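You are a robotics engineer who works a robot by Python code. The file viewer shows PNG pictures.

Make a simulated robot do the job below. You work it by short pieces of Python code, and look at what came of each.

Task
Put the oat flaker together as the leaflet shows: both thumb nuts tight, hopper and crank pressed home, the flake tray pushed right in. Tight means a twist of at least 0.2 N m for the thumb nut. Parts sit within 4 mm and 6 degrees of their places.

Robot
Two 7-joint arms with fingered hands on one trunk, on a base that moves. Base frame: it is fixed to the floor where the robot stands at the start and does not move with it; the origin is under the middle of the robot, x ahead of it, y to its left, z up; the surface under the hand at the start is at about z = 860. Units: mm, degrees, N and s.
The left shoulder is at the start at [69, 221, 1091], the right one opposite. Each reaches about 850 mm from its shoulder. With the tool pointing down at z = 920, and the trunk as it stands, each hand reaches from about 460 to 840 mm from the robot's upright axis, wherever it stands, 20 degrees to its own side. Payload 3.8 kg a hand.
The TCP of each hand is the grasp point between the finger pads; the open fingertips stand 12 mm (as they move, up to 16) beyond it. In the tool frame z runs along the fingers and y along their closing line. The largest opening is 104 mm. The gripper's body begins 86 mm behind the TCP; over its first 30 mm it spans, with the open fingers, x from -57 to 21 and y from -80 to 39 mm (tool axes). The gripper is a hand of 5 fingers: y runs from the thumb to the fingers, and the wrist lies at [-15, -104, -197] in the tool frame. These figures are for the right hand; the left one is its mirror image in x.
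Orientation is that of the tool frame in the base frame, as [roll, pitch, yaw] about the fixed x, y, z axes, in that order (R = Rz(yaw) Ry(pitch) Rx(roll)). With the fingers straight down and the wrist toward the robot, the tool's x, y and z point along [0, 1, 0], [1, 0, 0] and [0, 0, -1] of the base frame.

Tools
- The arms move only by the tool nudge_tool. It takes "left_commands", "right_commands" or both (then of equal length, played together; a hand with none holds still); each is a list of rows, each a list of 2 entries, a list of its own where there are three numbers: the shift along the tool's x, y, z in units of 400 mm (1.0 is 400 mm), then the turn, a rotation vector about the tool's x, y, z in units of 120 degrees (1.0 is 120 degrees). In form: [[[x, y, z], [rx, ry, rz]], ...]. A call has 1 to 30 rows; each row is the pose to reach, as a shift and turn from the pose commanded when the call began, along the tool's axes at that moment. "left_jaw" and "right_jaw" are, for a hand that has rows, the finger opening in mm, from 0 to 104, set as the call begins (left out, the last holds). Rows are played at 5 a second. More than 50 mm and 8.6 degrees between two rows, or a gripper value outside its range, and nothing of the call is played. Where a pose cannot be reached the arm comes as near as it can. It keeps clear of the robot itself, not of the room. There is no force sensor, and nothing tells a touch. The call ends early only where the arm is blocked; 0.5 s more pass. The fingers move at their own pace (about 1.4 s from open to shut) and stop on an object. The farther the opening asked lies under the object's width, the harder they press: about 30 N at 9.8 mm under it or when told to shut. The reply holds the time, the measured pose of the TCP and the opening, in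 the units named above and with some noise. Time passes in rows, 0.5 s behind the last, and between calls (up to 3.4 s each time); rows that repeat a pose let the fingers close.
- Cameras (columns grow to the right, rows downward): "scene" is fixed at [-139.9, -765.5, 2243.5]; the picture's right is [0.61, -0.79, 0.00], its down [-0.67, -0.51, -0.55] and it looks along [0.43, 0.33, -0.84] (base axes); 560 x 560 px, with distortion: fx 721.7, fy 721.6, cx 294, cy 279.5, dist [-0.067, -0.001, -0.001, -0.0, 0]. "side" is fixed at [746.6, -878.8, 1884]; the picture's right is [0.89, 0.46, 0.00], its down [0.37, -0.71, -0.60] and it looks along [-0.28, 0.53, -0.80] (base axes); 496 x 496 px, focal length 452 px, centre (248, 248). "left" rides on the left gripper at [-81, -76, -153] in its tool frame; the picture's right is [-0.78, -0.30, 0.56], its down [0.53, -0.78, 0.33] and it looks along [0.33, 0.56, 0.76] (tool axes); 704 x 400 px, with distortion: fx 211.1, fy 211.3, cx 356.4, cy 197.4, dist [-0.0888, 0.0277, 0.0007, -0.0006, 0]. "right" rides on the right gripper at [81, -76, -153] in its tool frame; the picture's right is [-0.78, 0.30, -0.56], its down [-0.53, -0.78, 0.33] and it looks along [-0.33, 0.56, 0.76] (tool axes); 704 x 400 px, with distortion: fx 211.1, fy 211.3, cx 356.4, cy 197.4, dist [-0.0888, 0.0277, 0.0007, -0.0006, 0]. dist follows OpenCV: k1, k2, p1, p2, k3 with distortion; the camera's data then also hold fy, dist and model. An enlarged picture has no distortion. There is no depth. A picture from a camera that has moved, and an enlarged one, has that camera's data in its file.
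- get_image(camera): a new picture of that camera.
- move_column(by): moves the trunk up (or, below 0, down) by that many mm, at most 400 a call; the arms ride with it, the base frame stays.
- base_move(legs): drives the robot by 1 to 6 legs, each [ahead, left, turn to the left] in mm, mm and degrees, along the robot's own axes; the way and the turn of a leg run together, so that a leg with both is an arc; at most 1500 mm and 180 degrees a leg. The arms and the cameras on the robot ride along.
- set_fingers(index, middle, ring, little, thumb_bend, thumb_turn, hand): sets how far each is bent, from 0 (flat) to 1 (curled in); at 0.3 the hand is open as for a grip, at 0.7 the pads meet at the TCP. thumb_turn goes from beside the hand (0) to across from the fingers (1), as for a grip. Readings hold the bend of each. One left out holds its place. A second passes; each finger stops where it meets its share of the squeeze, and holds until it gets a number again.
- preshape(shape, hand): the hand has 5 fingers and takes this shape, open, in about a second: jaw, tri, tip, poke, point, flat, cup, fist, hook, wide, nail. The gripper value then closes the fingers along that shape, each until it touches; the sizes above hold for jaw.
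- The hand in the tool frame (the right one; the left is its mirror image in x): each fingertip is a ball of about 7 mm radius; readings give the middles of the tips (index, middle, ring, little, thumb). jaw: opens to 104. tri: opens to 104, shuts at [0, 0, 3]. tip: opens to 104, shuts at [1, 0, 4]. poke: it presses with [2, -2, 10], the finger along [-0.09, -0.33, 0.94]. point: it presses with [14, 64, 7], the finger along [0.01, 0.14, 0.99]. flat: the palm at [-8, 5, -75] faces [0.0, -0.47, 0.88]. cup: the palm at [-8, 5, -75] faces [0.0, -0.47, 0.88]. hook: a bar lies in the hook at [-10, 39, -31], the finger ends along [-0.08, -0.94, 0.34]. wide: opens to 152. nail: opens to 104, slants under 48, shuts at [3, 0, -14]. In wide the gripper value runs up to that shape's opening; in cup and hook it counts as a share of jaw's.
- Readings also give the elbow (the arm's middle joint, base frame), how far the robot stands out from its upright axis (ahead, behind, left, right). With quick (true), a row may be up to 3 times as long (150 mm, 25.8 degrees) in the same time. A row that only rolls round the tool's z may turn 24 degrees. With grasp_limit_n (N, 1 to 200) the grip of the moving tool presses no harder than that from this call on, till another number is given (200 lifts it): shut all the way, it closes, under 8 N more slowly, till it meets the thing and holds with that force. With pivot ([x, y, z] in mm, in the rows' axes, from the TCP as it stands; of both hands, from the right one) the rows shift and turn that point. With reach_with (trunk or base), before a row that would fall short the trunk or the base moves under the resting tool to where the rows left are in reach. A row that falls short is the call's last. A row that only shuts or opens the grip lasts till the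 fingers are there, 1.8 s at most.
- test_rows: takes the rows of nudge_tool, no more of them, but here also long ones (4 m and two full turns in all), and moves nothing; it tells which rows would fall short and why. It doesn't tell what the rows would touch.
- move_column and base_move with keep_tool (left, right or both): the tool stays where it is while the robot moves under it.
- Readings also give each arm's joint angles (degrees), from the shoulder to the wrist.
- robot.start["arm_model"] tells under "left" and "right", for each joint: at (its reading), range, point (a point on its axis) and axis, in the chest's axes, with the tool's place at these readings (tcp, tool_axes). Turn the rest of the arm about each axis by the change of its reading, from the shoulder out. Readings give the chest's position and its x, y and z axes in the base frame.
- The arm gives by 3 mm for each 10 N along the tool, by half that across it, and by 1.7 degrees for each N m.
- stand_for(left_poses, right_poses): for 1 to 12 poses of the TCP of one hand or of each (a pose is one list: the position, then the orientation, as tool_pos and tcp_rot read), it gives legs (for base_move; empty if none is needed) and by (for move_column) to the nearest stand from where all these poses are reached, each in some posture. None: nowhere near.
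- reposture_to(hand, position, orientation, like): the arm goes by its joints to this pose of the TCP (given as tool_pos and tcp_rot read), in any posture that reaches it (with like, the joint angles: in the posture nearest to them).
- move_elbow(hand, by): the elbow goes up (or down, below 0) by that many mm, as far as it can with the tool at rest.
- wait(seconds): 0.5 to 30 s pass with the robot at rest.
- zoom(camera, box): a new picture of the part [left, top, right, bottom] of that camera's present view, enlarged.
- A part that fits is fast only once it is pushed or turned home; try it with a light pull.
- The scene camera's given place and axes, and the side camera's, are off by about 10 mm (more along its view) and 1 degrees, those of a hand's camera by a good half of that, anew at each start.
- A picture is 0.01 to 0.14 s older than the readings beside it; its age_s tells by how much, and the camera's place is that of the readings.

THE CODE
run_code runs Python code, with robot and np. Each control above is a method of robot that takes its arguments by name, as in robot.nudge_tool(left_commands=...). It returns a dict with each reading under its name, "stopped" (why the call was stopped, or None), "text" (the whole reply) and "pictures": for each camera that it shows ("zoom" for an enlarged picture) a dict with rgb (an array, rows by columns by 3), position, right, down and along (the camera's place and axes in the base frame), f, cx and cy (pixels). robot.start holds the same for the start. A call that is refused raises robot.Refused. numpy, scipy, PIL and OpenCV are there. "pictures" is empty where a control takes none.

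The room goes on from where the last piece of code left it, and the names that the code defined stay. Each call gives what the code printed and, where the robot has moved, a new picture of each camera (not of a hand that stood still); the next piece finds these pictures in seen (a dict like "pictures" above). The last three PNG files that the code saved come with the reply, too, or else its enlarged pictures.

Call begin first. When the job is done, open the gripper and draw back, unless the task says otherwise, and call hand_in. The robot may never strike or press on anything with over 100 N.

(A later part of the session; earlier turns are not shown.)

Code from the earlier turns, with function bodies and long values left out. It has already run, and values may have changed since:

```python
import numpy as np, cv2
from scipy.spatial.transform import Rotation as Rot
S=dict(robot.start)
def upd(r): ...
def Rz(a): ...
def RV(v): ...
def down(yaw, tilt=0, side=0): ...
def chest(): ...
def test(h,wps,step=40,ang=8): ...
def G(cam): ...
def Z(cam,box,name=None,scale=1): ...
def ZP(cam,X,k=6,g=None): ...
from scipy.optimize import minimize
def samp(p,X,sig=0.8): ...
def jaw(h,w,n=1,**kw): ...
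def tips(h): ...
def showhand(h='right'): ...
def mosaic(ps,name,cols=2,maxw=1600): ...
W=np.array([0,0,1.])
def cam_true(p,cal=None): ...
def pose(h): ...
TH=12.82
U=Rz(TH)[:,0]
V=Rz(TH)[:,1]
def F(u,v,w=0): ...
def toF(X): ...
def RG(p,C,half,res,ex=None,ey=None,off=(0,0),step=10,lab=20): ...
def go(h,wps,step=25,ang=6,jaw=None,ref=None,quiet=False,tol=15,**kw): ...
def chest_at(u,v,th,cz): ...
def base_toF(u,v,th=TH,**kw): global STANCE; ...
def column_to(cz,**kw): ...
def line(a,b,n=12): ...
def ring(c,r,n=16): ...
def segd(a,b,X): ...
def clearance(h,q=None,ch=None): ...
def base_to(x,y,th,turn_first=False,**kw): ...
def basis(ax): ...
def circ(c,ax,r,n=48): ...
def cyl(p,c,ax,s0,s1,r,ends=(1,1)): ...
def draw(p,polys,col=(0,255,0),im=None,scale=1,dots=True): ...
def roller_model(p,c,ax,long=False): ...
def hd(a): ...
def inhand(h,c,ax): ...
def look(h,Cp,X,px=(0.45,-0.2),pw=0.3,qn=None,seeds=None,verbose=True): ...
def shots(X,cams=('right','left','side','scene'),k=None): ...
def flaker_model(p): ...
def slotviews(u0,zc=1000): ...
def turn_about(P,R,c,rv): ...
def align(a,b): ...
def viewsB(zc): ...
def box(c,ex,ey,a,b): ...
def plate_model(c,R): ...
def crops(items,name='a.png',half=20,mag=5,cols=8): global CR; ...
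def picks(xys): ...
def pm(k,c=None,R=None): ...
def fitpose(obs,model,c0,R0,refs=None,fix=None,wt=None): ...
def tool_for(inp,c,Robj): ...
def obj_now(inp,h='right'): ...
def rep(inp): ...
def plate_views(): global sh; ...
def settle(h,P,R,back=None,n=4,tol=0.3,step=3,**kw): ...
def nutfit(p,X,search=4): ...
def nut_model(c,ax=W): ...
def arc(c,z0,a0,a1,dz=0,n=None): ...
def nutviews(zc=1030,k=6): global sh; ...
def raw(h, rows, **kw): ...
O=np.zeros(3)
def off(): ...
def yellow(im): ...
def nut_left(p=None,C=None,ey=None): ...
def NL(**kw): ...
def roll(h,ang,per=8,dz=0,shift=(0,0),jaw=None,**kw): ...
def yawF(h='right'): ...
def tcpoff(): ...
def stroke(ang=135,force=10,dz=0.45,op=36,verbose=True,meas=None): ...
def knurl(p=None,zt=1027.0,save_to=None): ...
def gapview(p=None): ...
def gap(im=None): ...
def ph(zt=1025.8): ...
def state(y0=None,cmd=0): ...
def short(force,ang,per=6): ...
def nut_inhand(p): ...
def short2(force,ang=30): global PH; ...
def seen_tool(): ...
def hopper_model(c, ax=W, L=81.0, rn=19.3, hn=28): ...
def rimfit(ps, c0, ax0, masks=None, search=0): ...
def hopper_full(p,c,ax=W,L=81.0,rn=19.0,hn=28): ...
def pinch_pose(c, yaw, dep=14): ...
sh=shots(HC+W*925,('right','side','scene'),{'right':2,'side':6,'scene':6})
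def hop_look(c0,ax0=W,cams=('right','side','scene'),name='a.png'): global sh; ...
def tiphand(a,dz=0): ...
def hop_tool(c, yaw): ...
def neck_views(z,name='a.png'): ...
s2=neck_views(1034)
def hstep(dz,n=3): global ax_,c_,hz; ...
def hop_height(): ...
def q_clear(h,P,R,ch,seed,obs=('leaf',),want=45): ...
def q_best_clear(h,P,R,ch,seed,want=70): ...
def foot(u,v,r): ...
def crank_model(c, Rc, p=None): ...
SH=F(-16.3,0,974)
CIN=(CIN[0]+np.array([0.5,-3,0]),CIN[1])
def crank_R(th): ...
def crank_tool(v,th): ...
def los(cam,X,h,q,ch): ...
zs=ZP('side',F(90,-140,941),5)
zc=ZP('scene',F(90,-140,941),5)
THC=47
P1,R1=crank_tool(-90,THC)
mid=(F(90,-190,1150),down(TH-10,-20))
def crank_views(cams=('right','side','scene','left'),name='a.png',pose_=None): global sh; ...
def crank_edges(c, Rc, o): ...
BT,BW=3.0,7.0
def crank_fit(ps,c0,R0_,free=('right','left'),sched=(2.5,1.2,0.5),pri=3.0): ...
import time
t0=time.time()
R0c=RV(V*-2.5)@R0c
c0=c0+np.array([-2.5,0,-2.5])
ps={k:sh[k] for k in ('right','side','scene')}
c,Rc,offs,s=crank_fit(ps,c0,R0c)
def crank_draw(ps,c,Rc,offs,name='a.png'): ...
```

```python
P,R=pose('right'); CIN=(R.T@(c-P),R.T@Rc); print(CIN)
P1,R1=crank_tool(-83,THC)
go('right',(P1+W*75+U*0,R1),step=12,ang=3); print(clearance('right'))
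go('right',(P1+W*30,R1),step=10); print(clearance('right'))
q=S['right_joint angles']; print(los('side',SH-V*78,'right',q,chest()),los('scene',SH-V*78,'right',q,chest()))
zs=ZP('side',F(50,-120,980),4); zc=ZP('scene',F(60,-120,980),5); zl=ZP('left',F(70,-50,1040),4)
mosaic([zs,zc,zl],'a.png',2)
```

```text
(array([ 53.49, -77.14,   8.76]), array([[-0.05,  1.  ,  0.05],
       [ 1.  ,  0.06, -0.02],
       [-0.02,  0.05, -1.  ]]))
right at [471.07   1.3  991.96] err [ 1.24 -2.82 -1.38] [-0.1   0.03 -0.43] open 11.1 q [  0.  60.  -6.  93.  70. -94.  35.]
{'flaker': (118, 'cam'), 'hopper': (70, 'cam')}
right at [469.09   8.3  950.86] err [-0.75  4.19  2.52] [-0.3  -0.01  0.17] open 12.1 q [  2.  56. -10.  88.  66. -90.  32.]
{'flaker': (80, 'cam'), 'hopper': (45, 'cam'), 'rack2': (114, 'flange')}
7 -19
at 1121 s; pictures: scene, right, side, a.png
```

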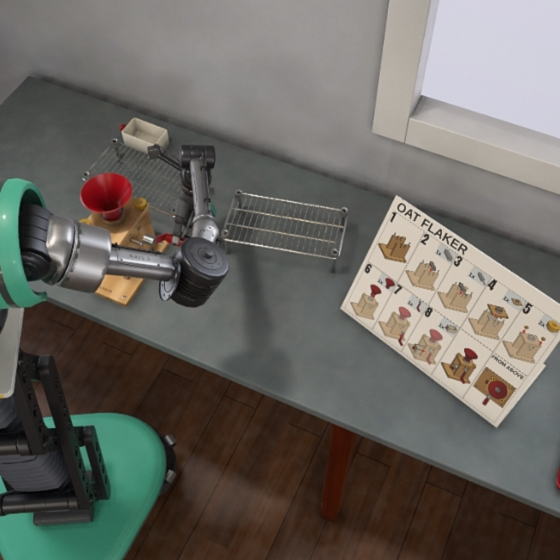

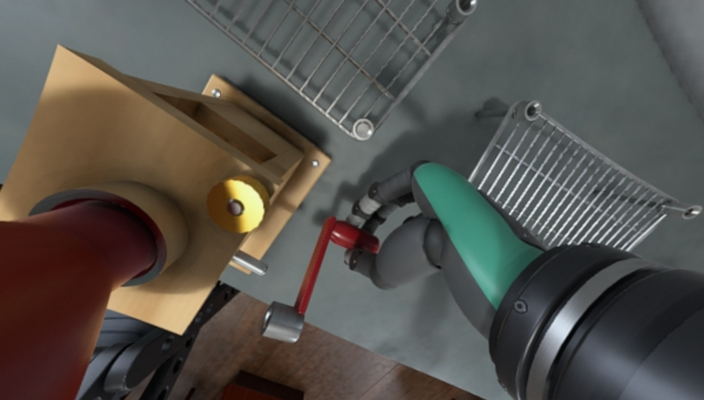

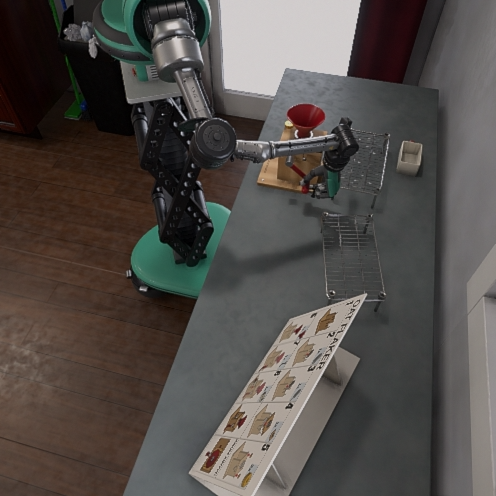

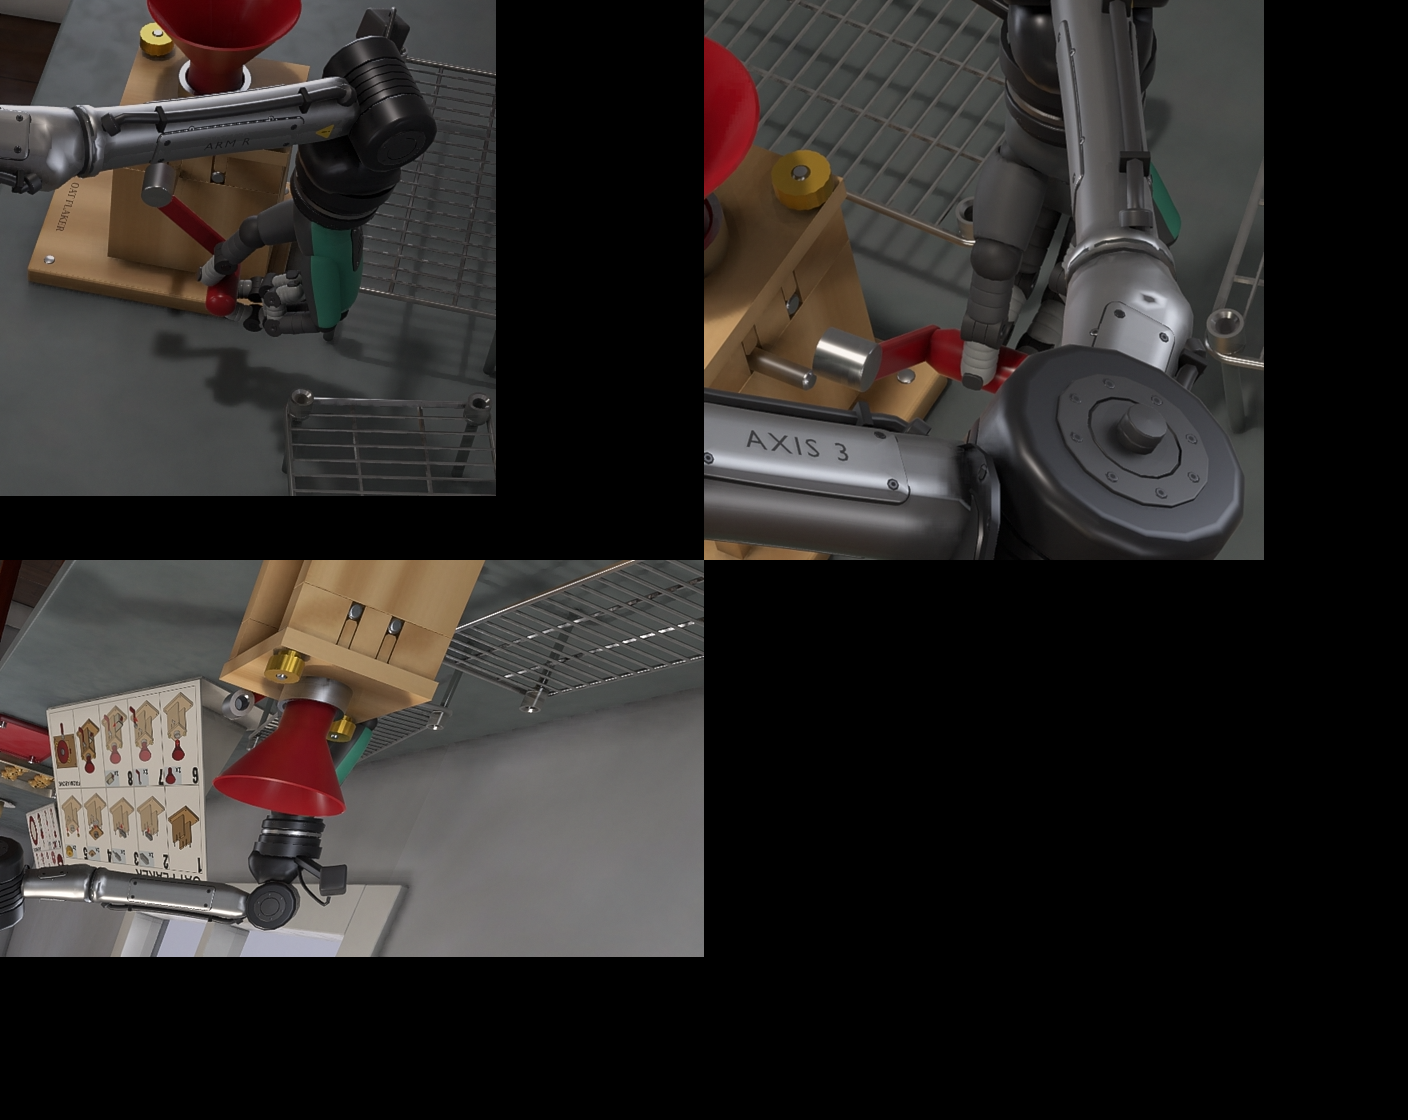

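```python
ims=[]
for i in range(8):
    upd(robot.wait(seconds=0.7)); p=Z('right',[230,200,400,370]); ims.append(p); print(pose('right')[0],S['right_opening'],tips('right')[[0,1,4]].tolist())
mosaic(ims,'a.png',4)
```

```text
[469.19   8.1  950.96] 12.1 [[8.7, 12.1, 4.1], [-10.1, 14.1, 4.3], [-1.8, -17.7, 3.2]]
[469.19   8.1  951.06] 12.7 [[8.7, 12.1, 4.1], [-10.9, 13.3, 4.2], [-1.1, -18.3, 1.5]]
[469.19   8.1  951.06] 12.7 [[8.7, 12.1, 4.1], [-10.9, 13.3, 4.2], [-1.1, -18.3, 1.5]]
[469.19   8.1  950.96] 12.7 [[8.7, 12.1, 4.1], [-10.9, 13.3, 4.2], [-1.1, -18.3, 1.5]]
[469.19   8.1  951.06] 12.9 [[8.3, 13.3, 3.4], [-8.9, 13.0, 3.7], [1.2, -18.1, 1.0]]
[469.19   8.1  951.06] 12.9 [[8.3, 13.3, 3.4], [-8.9, 13.0, 3.7], [1.2, -17.3, 3.2]]
[469.19   8.1  951.06] 12.7 [[8.1, 12.3, 3.8], [-8.9, 13.0, 3.7], [1.2, -17.3, 3.2]]
[469.19   8.1  951.06] 12.4 [[8.1, 12.3, 3.8], [-7.8, 12.6, 3.8], [0.3, -18.3, 2.6]]
mosaic scale 0.5681818181818182
at 1126 s; pictures: scene, side, a.png
```

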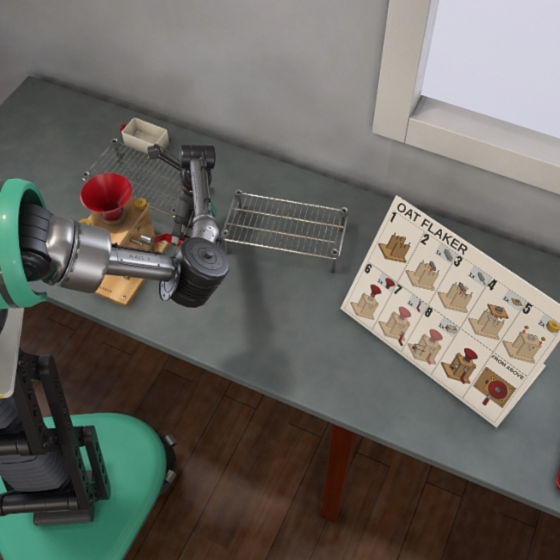

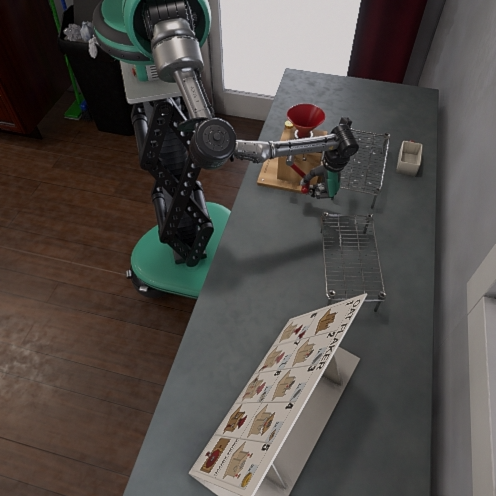

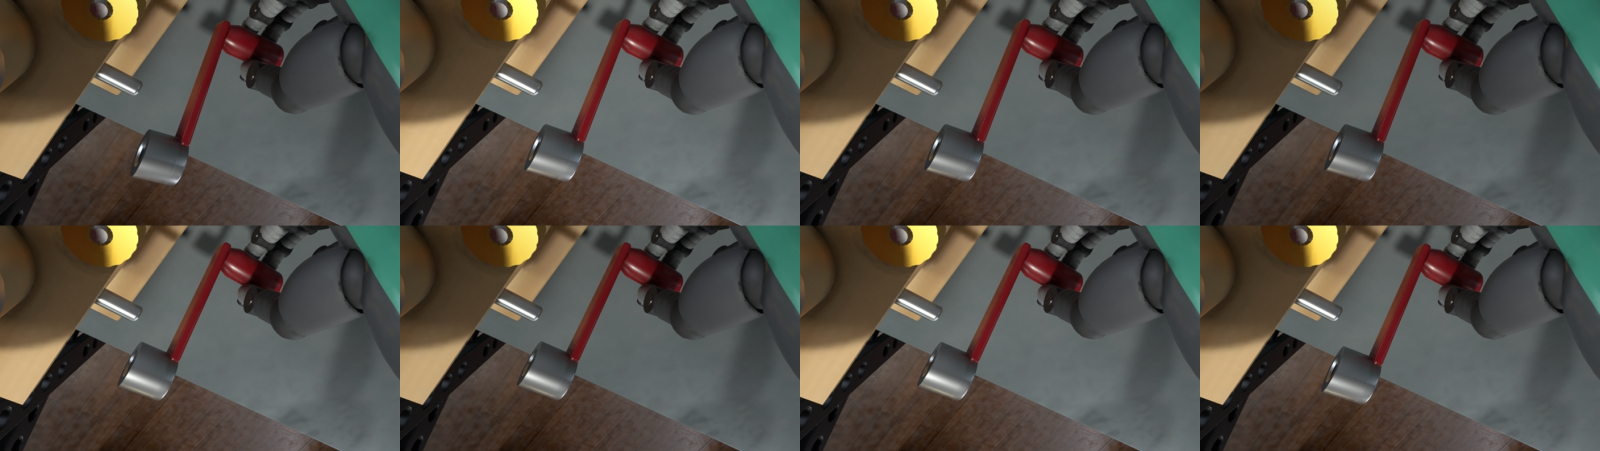

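```python
P1,R1=crank_tool(-84,THC)
go('right',(P1+W*10,R1),step=6); go('right',(P1,R1),step=5); print(clearance('right'))
def shaft_edges(c,o,a=V):
    P=[];N=[]; w=o-c; w=w-a*(w@a); w/=np.linalg.norm(w); m=np.cross(a,w)
    for sg in (1,-1):
        for s in np.linspace(2,16,10): P.append(c+a*s+sg*m*5); N.append(sg*m)
    return np.array(P),np.array(N),m
def hub_views(name='a.png',vv=-76,half=35):
    global s2
    Xc=SH+V*vv; s2=shots(Xc,('right','side','scene'),{'right':4.2,'side':6,'scene':6}); ims=[]
    for k,p in s2.items():
        o,_=cam_true(p); _,_,m=shaft_edges(Xc,o); m=m if m@(W+U*0.5)>0 else -m
        ims.append(RG(p,Xc,half,half/350,ex=m,ey=V,step=5,lab=10)); print(k,'up =',np.round(Rz(TH).T@m,2))
    mosaic(ims,name,2)
hub_views()
```

```text
right at [470.47   2.3  926.86] err [ 0.42 -0.84 -1.48] [0.21 0.   0.07] open 11.9 q [  2.  55. -11.  84.  65. -88.  30.]
right at [469.87   2.5  918.36] err [-0.18 -0.64  0.02] [ 0.05  0.27 -0.01] open 11.9 q [  3.  54. -12.  83.  64. -87.  30.]
{'flaker': (58, 'cam'), 'hopper': (45, 'cam'), 'rack1': (100, 'flange'), 'rack2': (82, 'flange')}
right up = [-0.69  0.    0.73]
side up = [ 0.99 -0.   -0.15]
scene up = [0.87 0.   0.49]
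at 1128 s; pictures: scene, right, side, a.png
```

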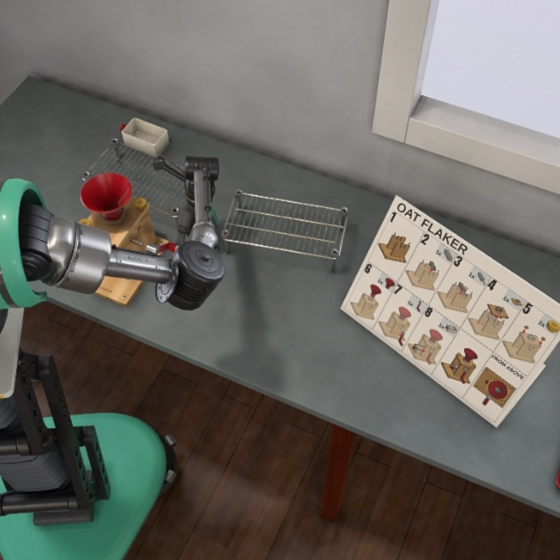

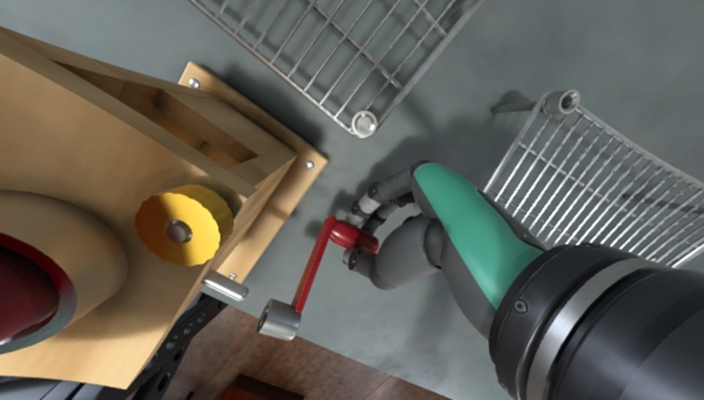

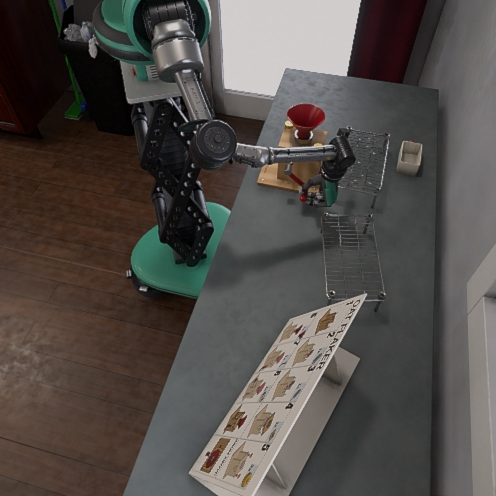

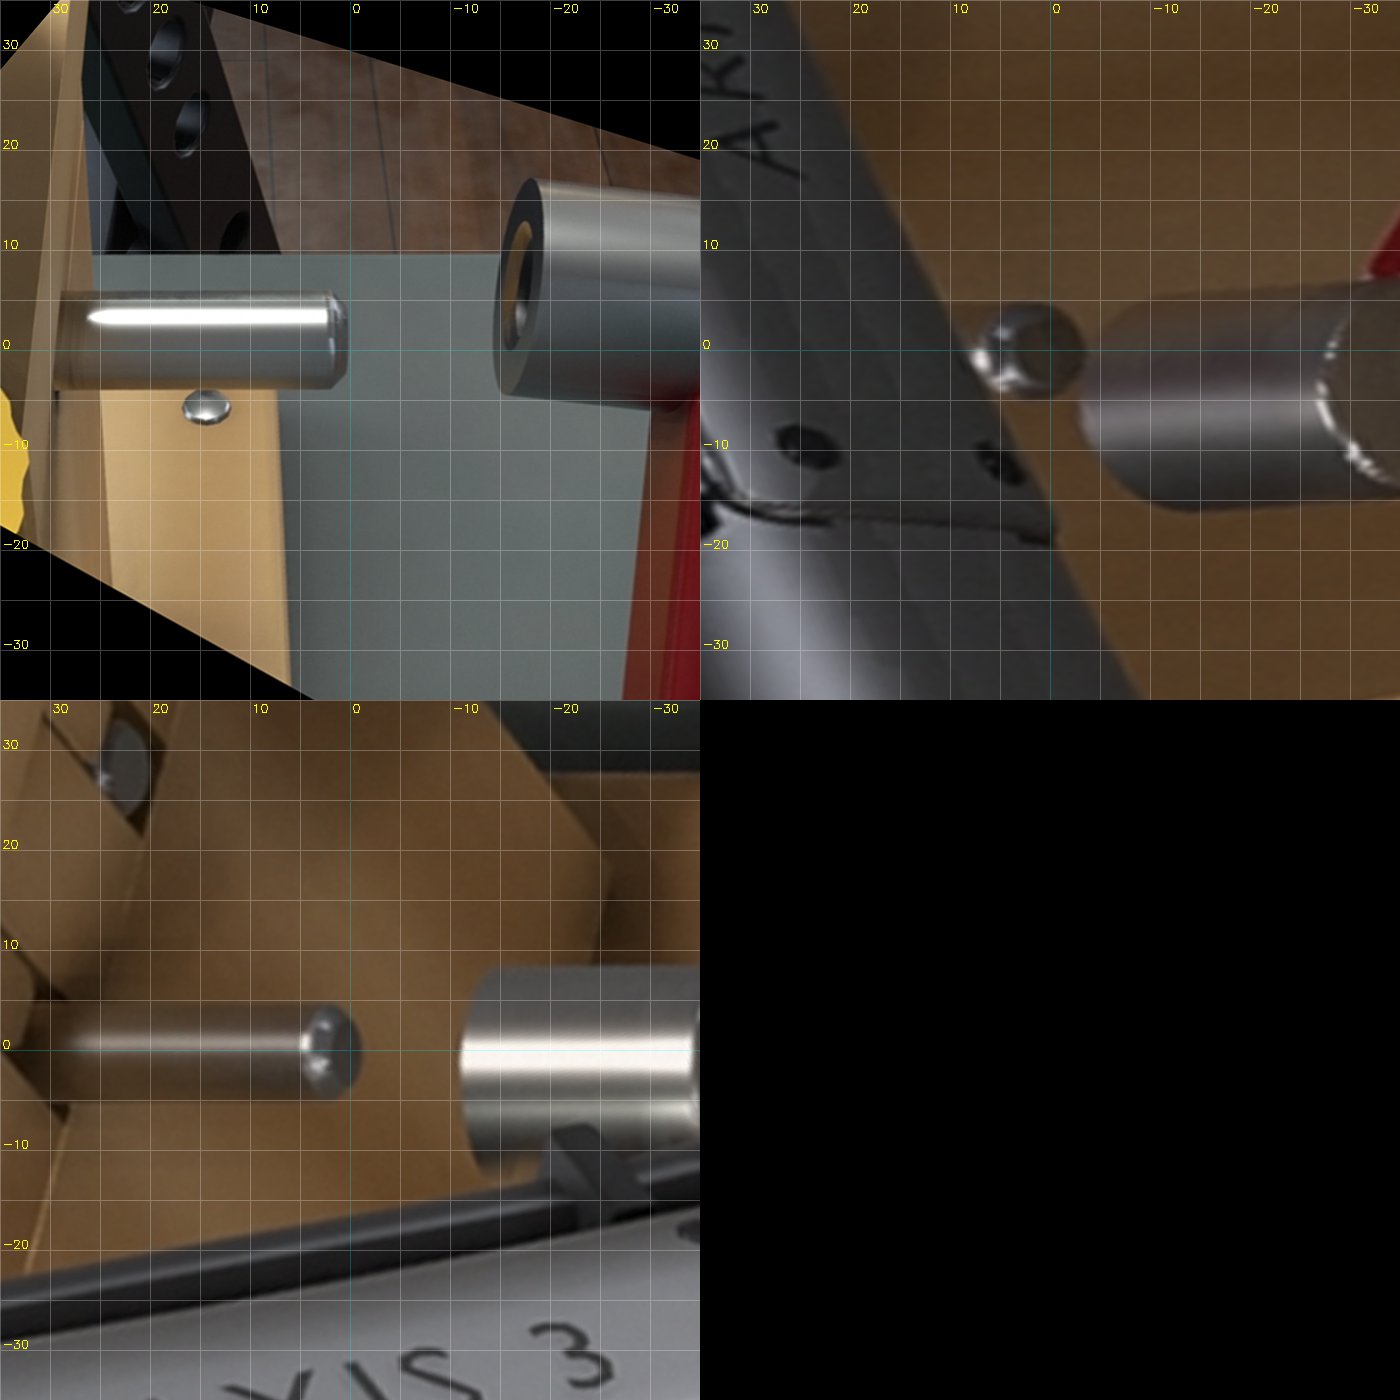

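```python
a_now=V+U*np.radians(-2.2)+W*np.radians(5.5); a_now/=np.linalg.norm(a_now)
m_now=SH+V*-92+U*-4.6+W*2.7
P,R=pose('right'); c_o,R_o=obj_now(CIN); k=np.cross(R_o[:,1],a_now); Rn=RV(k/np.linalg.norm(k)*np.degrees(np.arcsin(np.linalg.norm(k))))@R_o
CIN=(R.T@(m_now-P),R.T@Rn); print(CIN)
def crank_move(v,extra=O,n=5,rot=True):
    # relative move that takes the modelled mouth to the shaft line at v
    P,R=pose('right'); c,Rc=obj_now(CIN); k=np.cross(Rc[:,1],V); w=np.degrees(k) if rot else O
    d=SH+V*v+extra-c; rows=[]
    for i in range(1,n+1):
        f=i/n; rows.append((d*f+(c-P)-RV(w*f)@(c-P),w*f))
    raw('right',rows); print('TCP',np.round(toF(pose('right')[0]),1),'mouth model',np.round(toF(obj_now(CIN)[0]),1),clearance('right'))
crank_move(-84)
hub_views()
```

```text
(array([ 46.36, -82.31,  10.22]), array([[ 0.04,  1.  ,  0.02],
       [ 1.  , -0.04, -0.02],
       [-0.02,  0.02, -1.  ]]))
TCP [  43.8 -133.4  920.7] mouth model [-17.3 -84.2 974.2] {'flaker': (54, 'cam'), 'hopper': (43, 'cam'), 'rack1': (97, 'flange'), 'rack2': (91, 'flange')}
right up = [-0.65 -0.    0.76]
side up = [ 0.99 -0.   -0.15]
scene up = [0.87 0.   0.49]
at 1130 s; pictures: scene, right, side, a.png
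```

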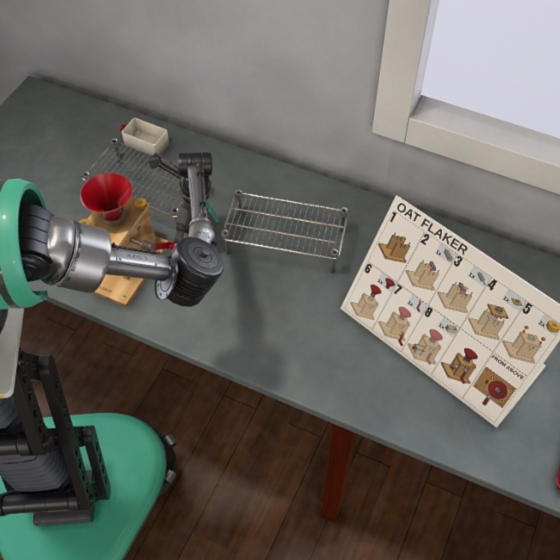

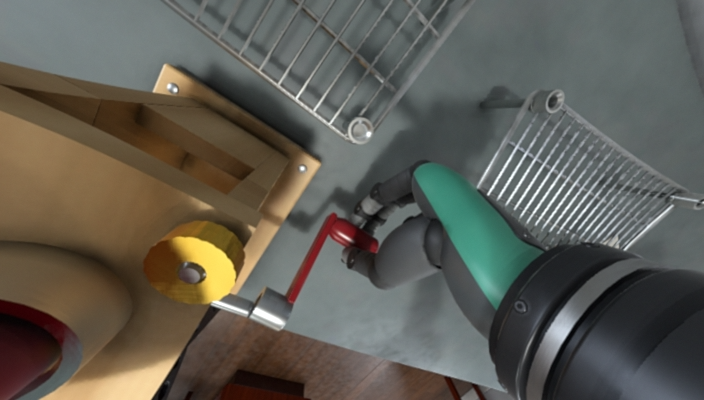

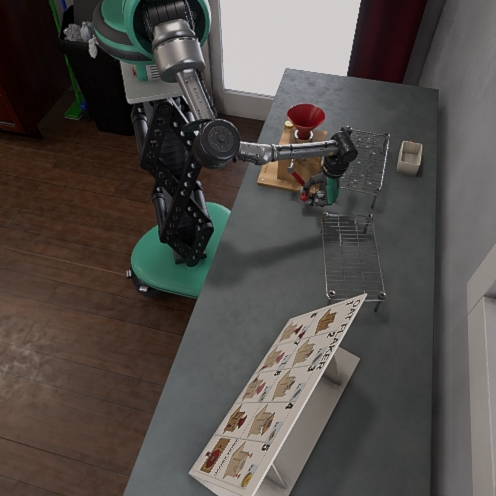

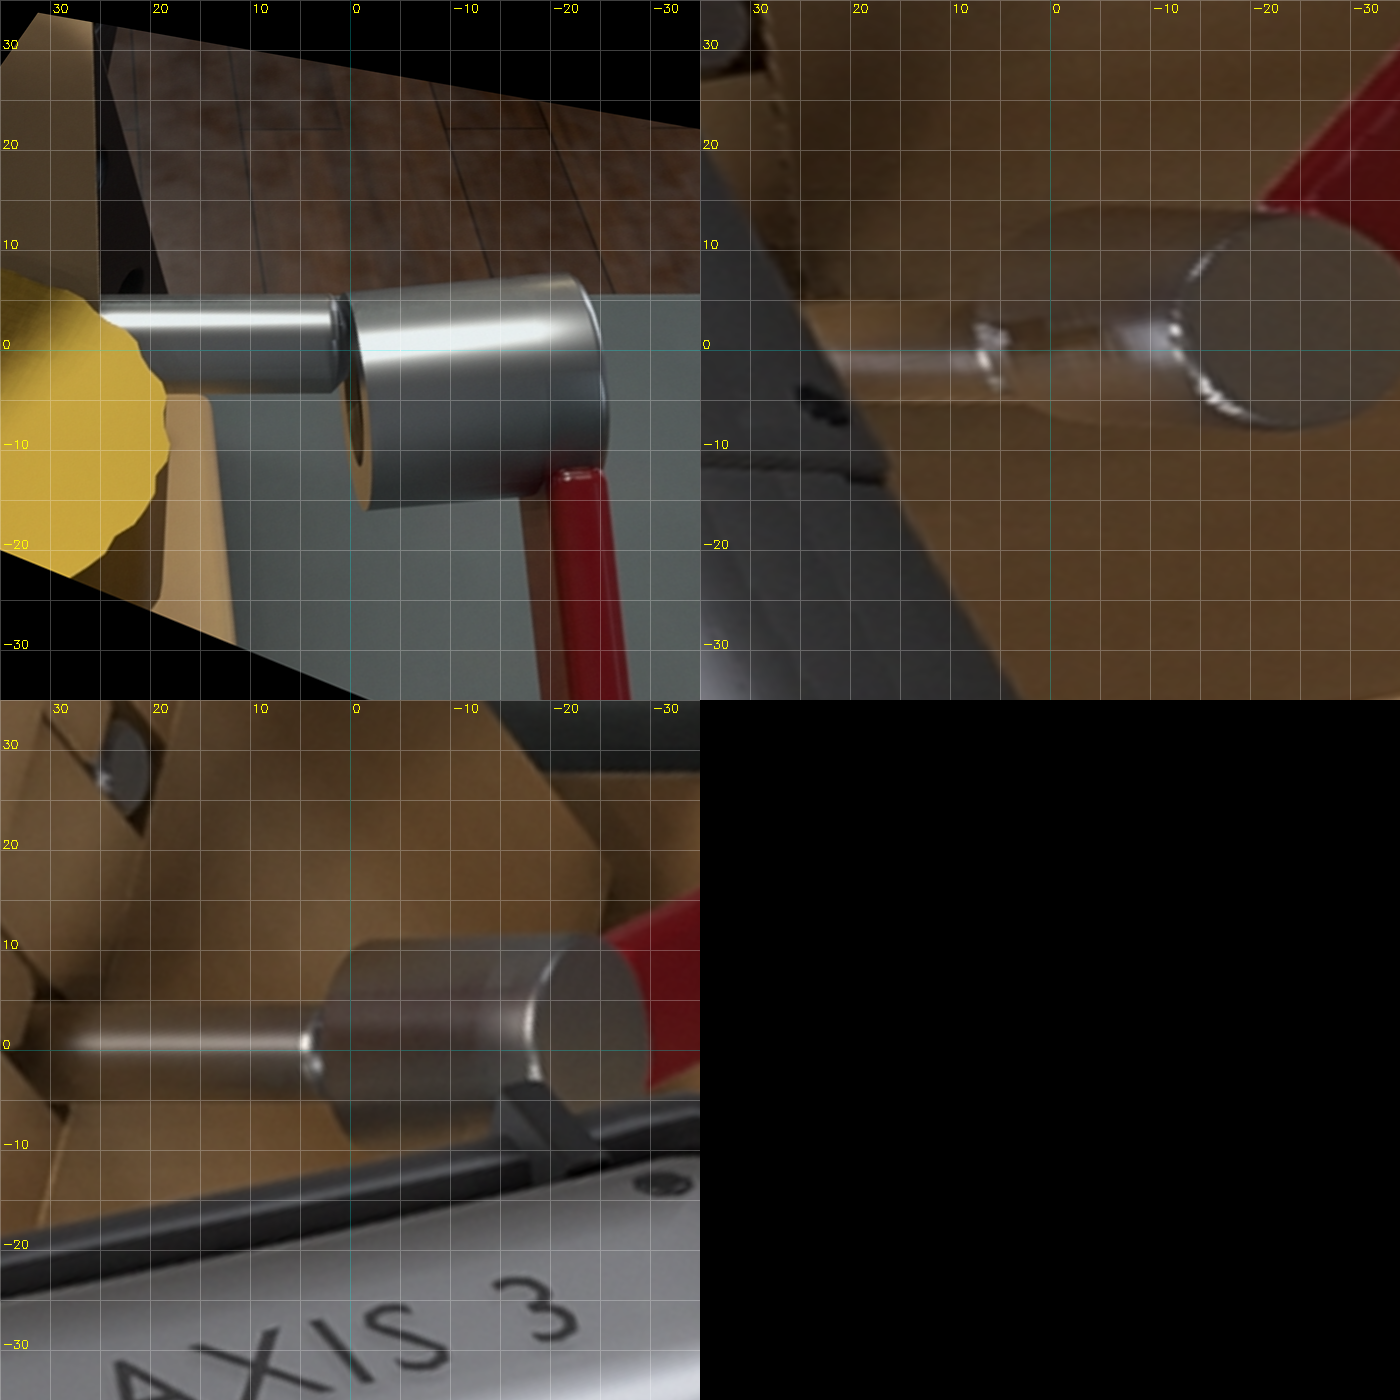

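```python
raw('right',[(V*-k,O) for k in (2,4,6,8)])
P,R=pose('right'); go('right',(P+W*110,R),step=12)
Rt=down(TH,0); Pt=F(10,-330,880)
print(test('right',[(F(30,-260,1040),down(TH,-25)),(Pt+W*80,Rt),(Pt,Rt)]))
go('right',[(F(30,-260,1040),down(TH,-25)),(Pt+W*80,Rt)],step=15,ang=4)
go('right',(Pt,Rt),step=8); print(clearance('right'))
def hubpx(p0=None):
    p=Z('right',[230,200,400,370]); return p
def watch(n=6,name='a.png',moves=True):
    ims=[]
    for i in range(n):
        if moves: raw('right',[(U*(1 if i%2 else -1),O)])
        else: upd(robot.wait(seconds=0.7))
        ims.append(hubpx()); print(S['right_opening'],tips('right')[[0,1,4]].tolist())
    g=[cv2.cvtColor(np.asarray(p['rgb']).astype(np.uint8),cv2.COLOR_RGB2GRAY) for p in ims]
    print('hub px',[cv2.minMaxLoc(cv2.matchTemplate(a,g[0][225:330,225:335],cv2.TM_CCOEFF_NORMED))[3] for a in g])
    mosaic(ims,name,3)
watch()
```

```text
right at [ 471.46   -4.3  1029.56] err [-3.    0.01  0.5 ] [ 0.04 -0.2   0.1 ] open 11.7 q [   2.   64.   -4.   97.   70. -100.   41.]
every row is in reach
right fingertips at the last pose, as now bent (base frame): [[494.0, -187.0, 876.0], [497.0, -203.0, 877.0], [484.0, -222.0, 946.0], [485.0, -233.0, 951.0], [466.0, -201.0, 878.0]]
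right at [ 483.66 -196.03  960.06] err [ 0.73 -0.55  0.06] [-0.11  0.49 -0.04] open 12.0 q [-50.  21.  49. 116.  46. -51.   1.]
right at [ 483.67 -194.43  880.76] err [0.73 1.05 0.76] [-0.1  -0.02  0.06] open 12.0 q [-44.  19.  40. 103.  42. -41.  -4.]
{'table': (116, 'flange')}
12.0 [[7.3, 12.0, 4.0], [-9.5, 12.3, 3.9], [-0.3, -18.0, 2.4]]
12.1 [[7.3, 12.0, 4.0], [-9.5, 12.3, 3.9], [-0.3, -18.0, 2.4]]
12.1 [[7.3, 12.0, 4.0], [-9.5, 12.3, 3.9], [-0.3, -18.0, 2.4]]
12.1 [[7.3, 12.0, 4.0], [-9.5, 12.3, 3.9], [-0.3, -18.0, 2.4]]
12.1 [[7.3, 12.0, 4.0], [-9.5, 12.3, 3.9], [-0.3, -18.0, 2.4]]
12.1 [[7.3, 12.0, 4.0], [-9.5, 12.3, 3.9], [-0.3, -18.0, 2.4]]
hub px [(225, 225), (226, 226), (225, 226), (226, 226), (226, 225), (226, 227)]
mosaic scale 0.7575757575757576
at 1143 s; pictures: scene, right, side, a.png
```

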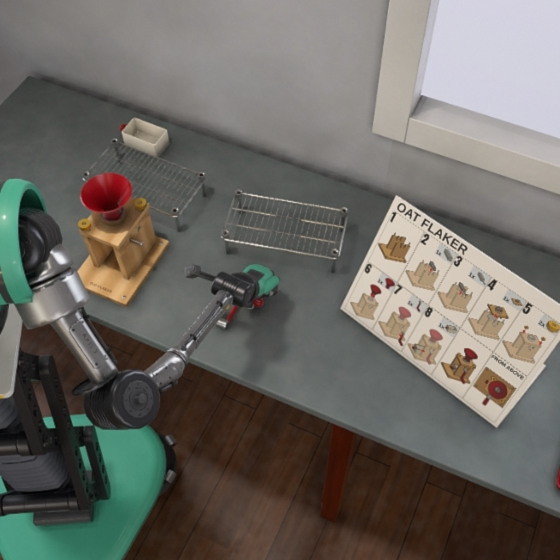

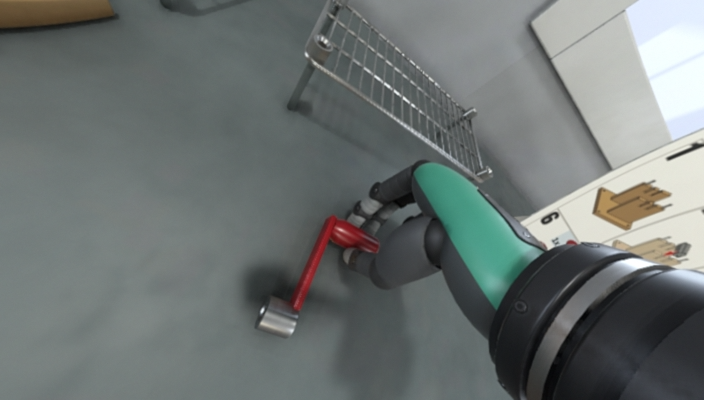

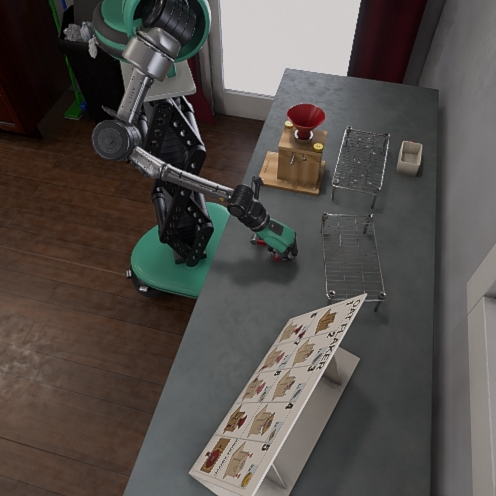

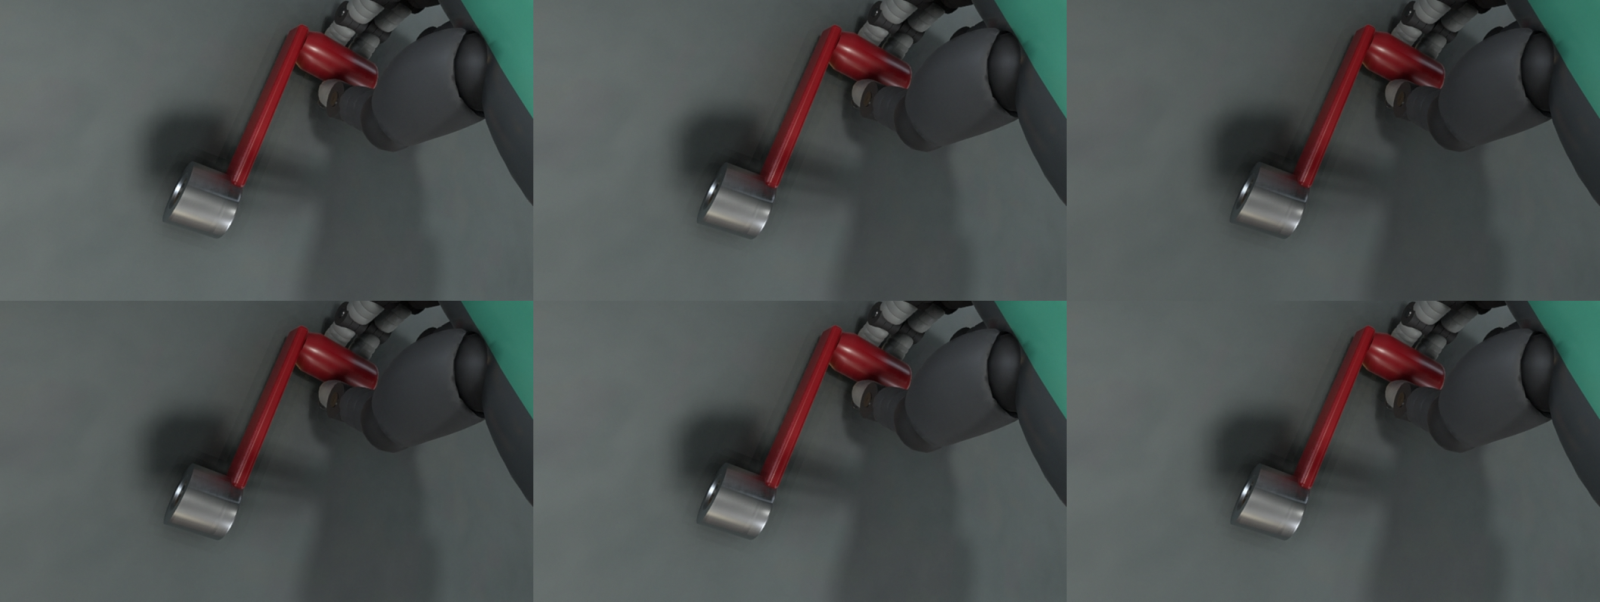

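```python
raw('right',[(W*-2,O),(W*-4,O)])
jaw('right',15.8,3); showhand(); i0=hubpx()
jaw('right',12.0,3,grasp_limit_n=200); showhand(); i1=hubpx()
raw('right',[(W*k,O) for k in (3,6,9)]); showhand(); i2=hubpx()
mosaic([i0,i1,i2],'b.png',3)
```

```text
tri 17.2 [0.63, 0.63, 1.0, 1.0, 0.62, 1.0] [[7.3, 15.1, 4.4], [-8.9, 14.8, 4.5], [-24.9, -3.9, -64.8], [-35.9, -5.5, -69.8], [-1.1, -19.5, 2.6]]
tri 15.7 [0.65, 0.65, 1.0, 1.0, 0.62, 1.0] [[9.0, 12.8, 4.4], [-7.5, 12.6, 4.0], [-25.4, -6.0, -63.7], [-35.9, -5.5, -69.8], [-1.4, -18.8, 3.5]]
tri 15.8 [0.66, 0.65, 1.0, 1.0, 0.62, 1.0] [[7.6, 13.1, 4.7], [-9.0, 12.9, 3.4], [-25.0, -5.1, -65.6], [-37.0, -5.3, -70.4], [-1.5, -19.5, 2.5]]
mosaic scale 0.7575757575757576
at 1147 s; pictures: scene, right, side, b.png
```

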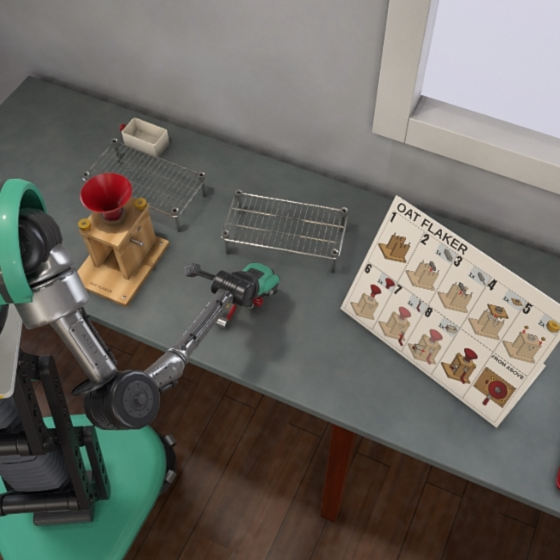

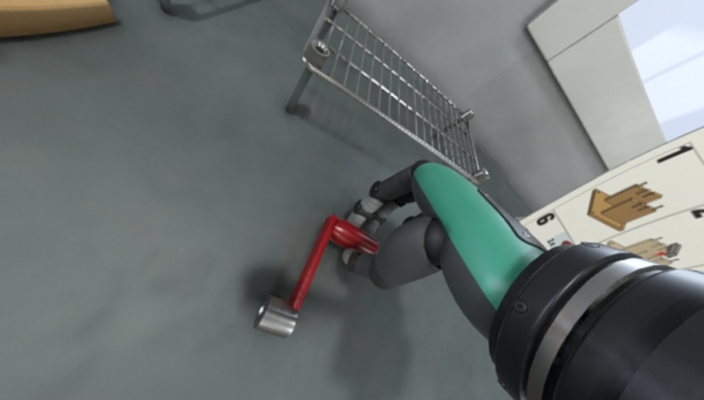

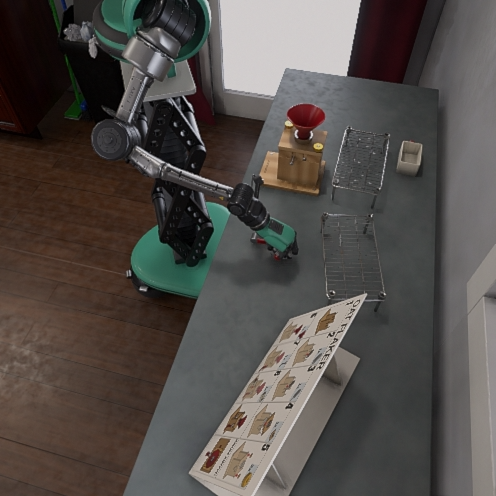

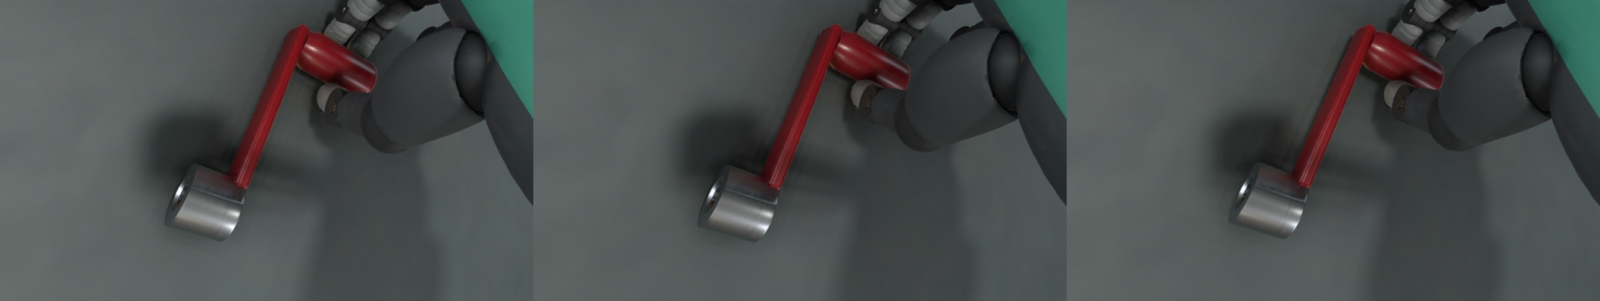

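```python
go('right',[(F(-40,-300,905),down(TH,-10)),(F(-50,-280,915),down(TH,-47))],step=12,ang=4); print(clearance('right'))
def watch(n=6,name='a.png',moves=True):
    ims=[]
    for i in range(n):
        if moves: raw('right',[(V*(2 if i%2 else -2)*k,O) for k in (0.5,1)])
        else: upd(robot.wait(seconds=0.7))
        ims.append(hubpx()); print(S['right_opening'],tips('right')[[0,1,4]].tolist())
    g=[cv2.cvtColor(np.asarray(p['rgb']).astype(np.uint8),cv2.COLOR_RGB2GRAY) for p in ims]
    print('hub px',[cv2.minMaxLoc(cv2.matchTemplate(a,g[0][230:300,235:305],cv2.TM_CCOEFF_NORMED))[3] for a in g])
    mosaic(ims,name,4)
watch(12)
```

```text
right at [ 414.04 -159.38  914.46] err [ 0.7   0.65 -0.54] [ 0.07 -0.29 -0.44] open 15.8 q [-33.  40.  30.  98.  50. -93.  13.]
{'hopper': (113, 'cam')}
15.7 [[9.2, 12.7, 3.9], [-9.0, 12.9, 3.4], [0.4, -18.0, 2.9]]
15.1 [[9.2, 12.7, 3.9], [-8.4, 13.4, 3.9], [-2.0, -18.3, 2.9]]
15.9 [[9.2, 12.7, 3.9], [-9.3, 14.7, 4.0], [-2.0, -18.3, 2.9]]
15.0 [[9.2, 12.7, 3.9], [-8.7, 13.7, 3.7], [-0.1, -17.5, 3.8]]
15.7 [[9.2, 12.7, 3.9], [-9.4, 14.2, 4.4], [0.3, -17.8, 1.9]]
15.2 [[9.2, 12.7, 3.9], [-8.0, 13.6, 4.2], [-0.2, -17.5, 3.0]]
15.2 [[9.2, 12.7, 3.9], [-8.0, 13.6, 4.2], [-0.2, -17.5, 3.0]]
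15.3 [[9.2, 12.7, 3.9], [-8.0, 13.6, 4.2], [0.4, -17.1, 1.8]]
15.3 [[9.2, 12.7, 3.9], [-8.0, 13.6, 4.2], [0.4, -17.1, 1.8]]
15.3 [[9.2, 12.7, 3.9], [-8.0, 13.6, 4.2], [0.4, -17.1, 1.8]]
15.3 [[9.2, 12.7, 3.9], [-8.0, 13.6, 4.2], [0.4, -17.1, 1.8]]
15.2 [[9.2, 12.7, 3.9], [-8.6, 14.1, 4.3], [0.7, -18.3, 3.0]]
hub px [(235, 230), (246, 240), (240, 234), (240, 234), (237, 230), (240, 234), (238, 233), (239, 234), (239, 234), (239, 234), (239, 234), (238, 232)]
mosaic scale 0.5681818181818182
at 1159 s; pictures: scene, right, side, a.png
```

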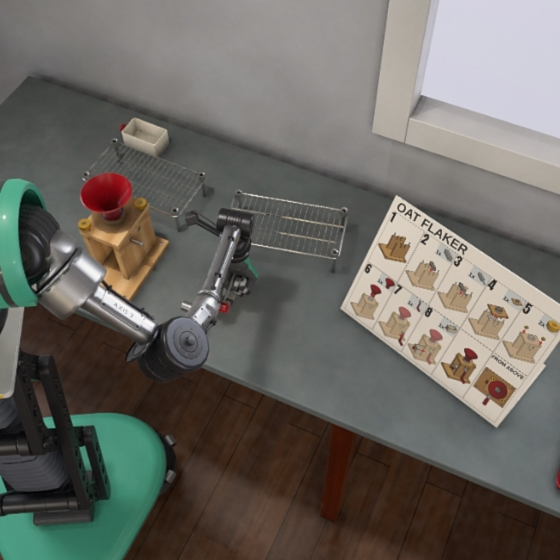

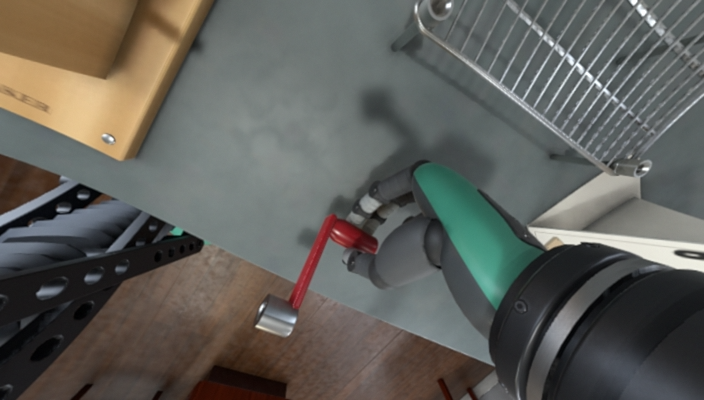

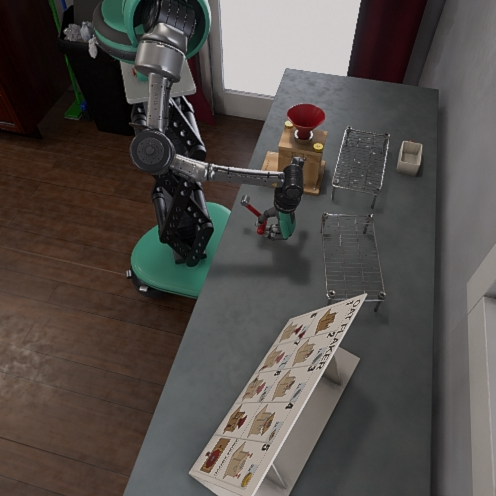

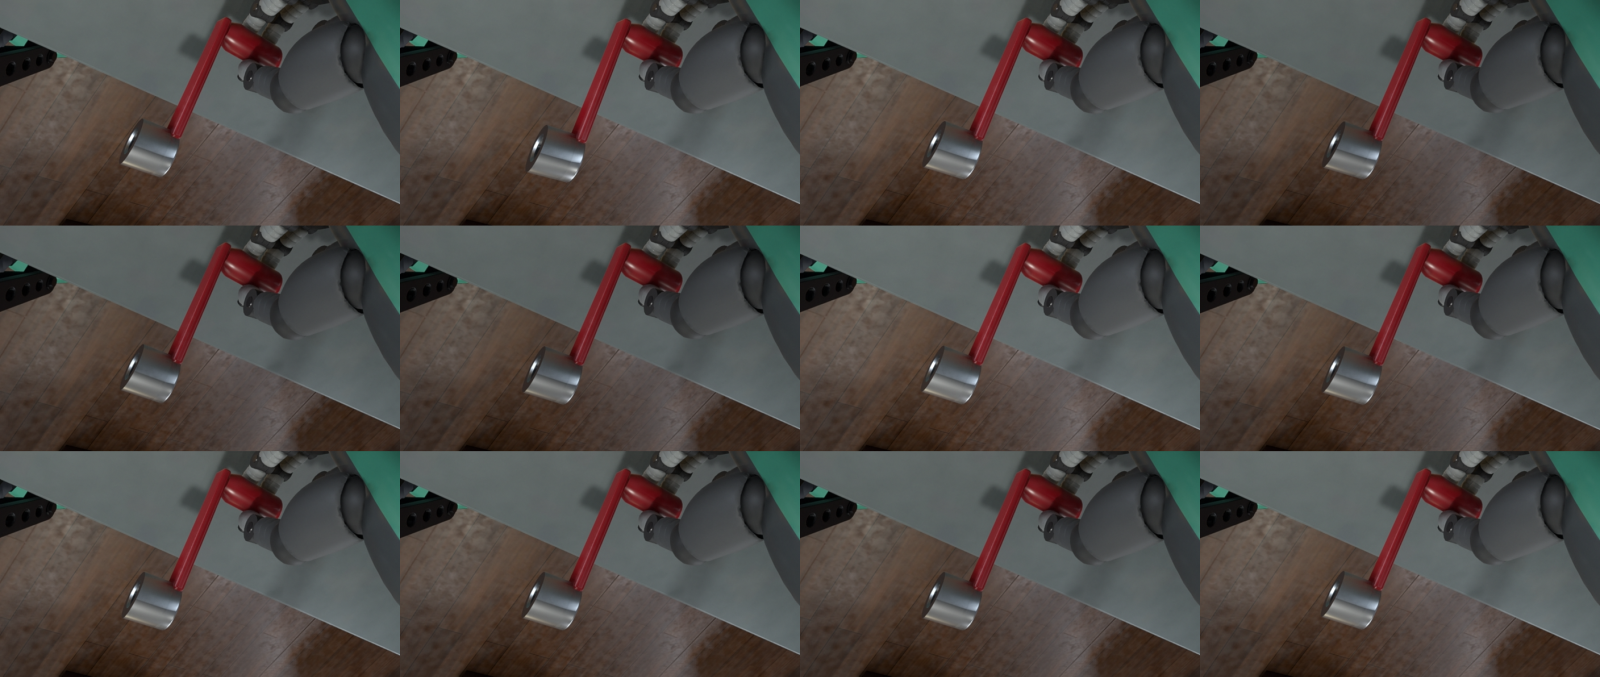

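```python
Rm=np.array([[0,1,0.03],[1,0,-0.02],[-0.02,0.03,-1.]]); uu,_,vt=np.linalg.svd(Rm); CIN=(np.array([49.6,-80,9.6]),uu@vt)
P1,R1=crank_tool(-86,THC)
P,R=pose('right')
go('right',[(P+W*100,R),(P1+W*100-V*25,R1),(P1+W*60,R1)],step=14,ang=4); print(clearance('right'))
upd(robot.move_elbow(hand='right',by=25))
go('right',(P1+W*10,R1),step=9); go('right',(P1,R1),step=5); print(clearance('right'))
q=S['right_joint angles']; print(los('side',SH-V*78,'right',q,chest()),los('scene',SH-V*78,'right',q,chest()))
hub_views()
```

```text
right at [471.67   2.1  980.26] err [-0.48  0.9   0.45] [0.11 0.17 0.13] open 15.2 q [  2.  55.  -4.  92.  62. -98.  35.]
{'flaker': (104, 'cam'), 'hopper': (59, 'cam')}
right at [472.27   0.7  931.26] err [ 0.11 -0.5   1.45] [0.13 0.07 0.13] open 15.2 q [  4.  55. -13.  85.  63. -89.  33.]
right at [472.17   0.8  917.96] err [ 0.01 -0.4  -1.85] [-0.42 -0.25 -0.27] open 15.2 q [  4.  54. -14.  84.  62. -88.  34.]
{'flaker': (55, 'cam'), 'hopper': (44, 'cam'), 'rack1': (99, 'flange'), 'rack2': (86, 'flange')}
-4 -16
right up = [-0.66  0.    0.75]
side up = [ 0.99 -0.   -0.15]
scene up = [0.87 0.   0.49]
at 1168 s; pictures: scene, right, side, a.png
```

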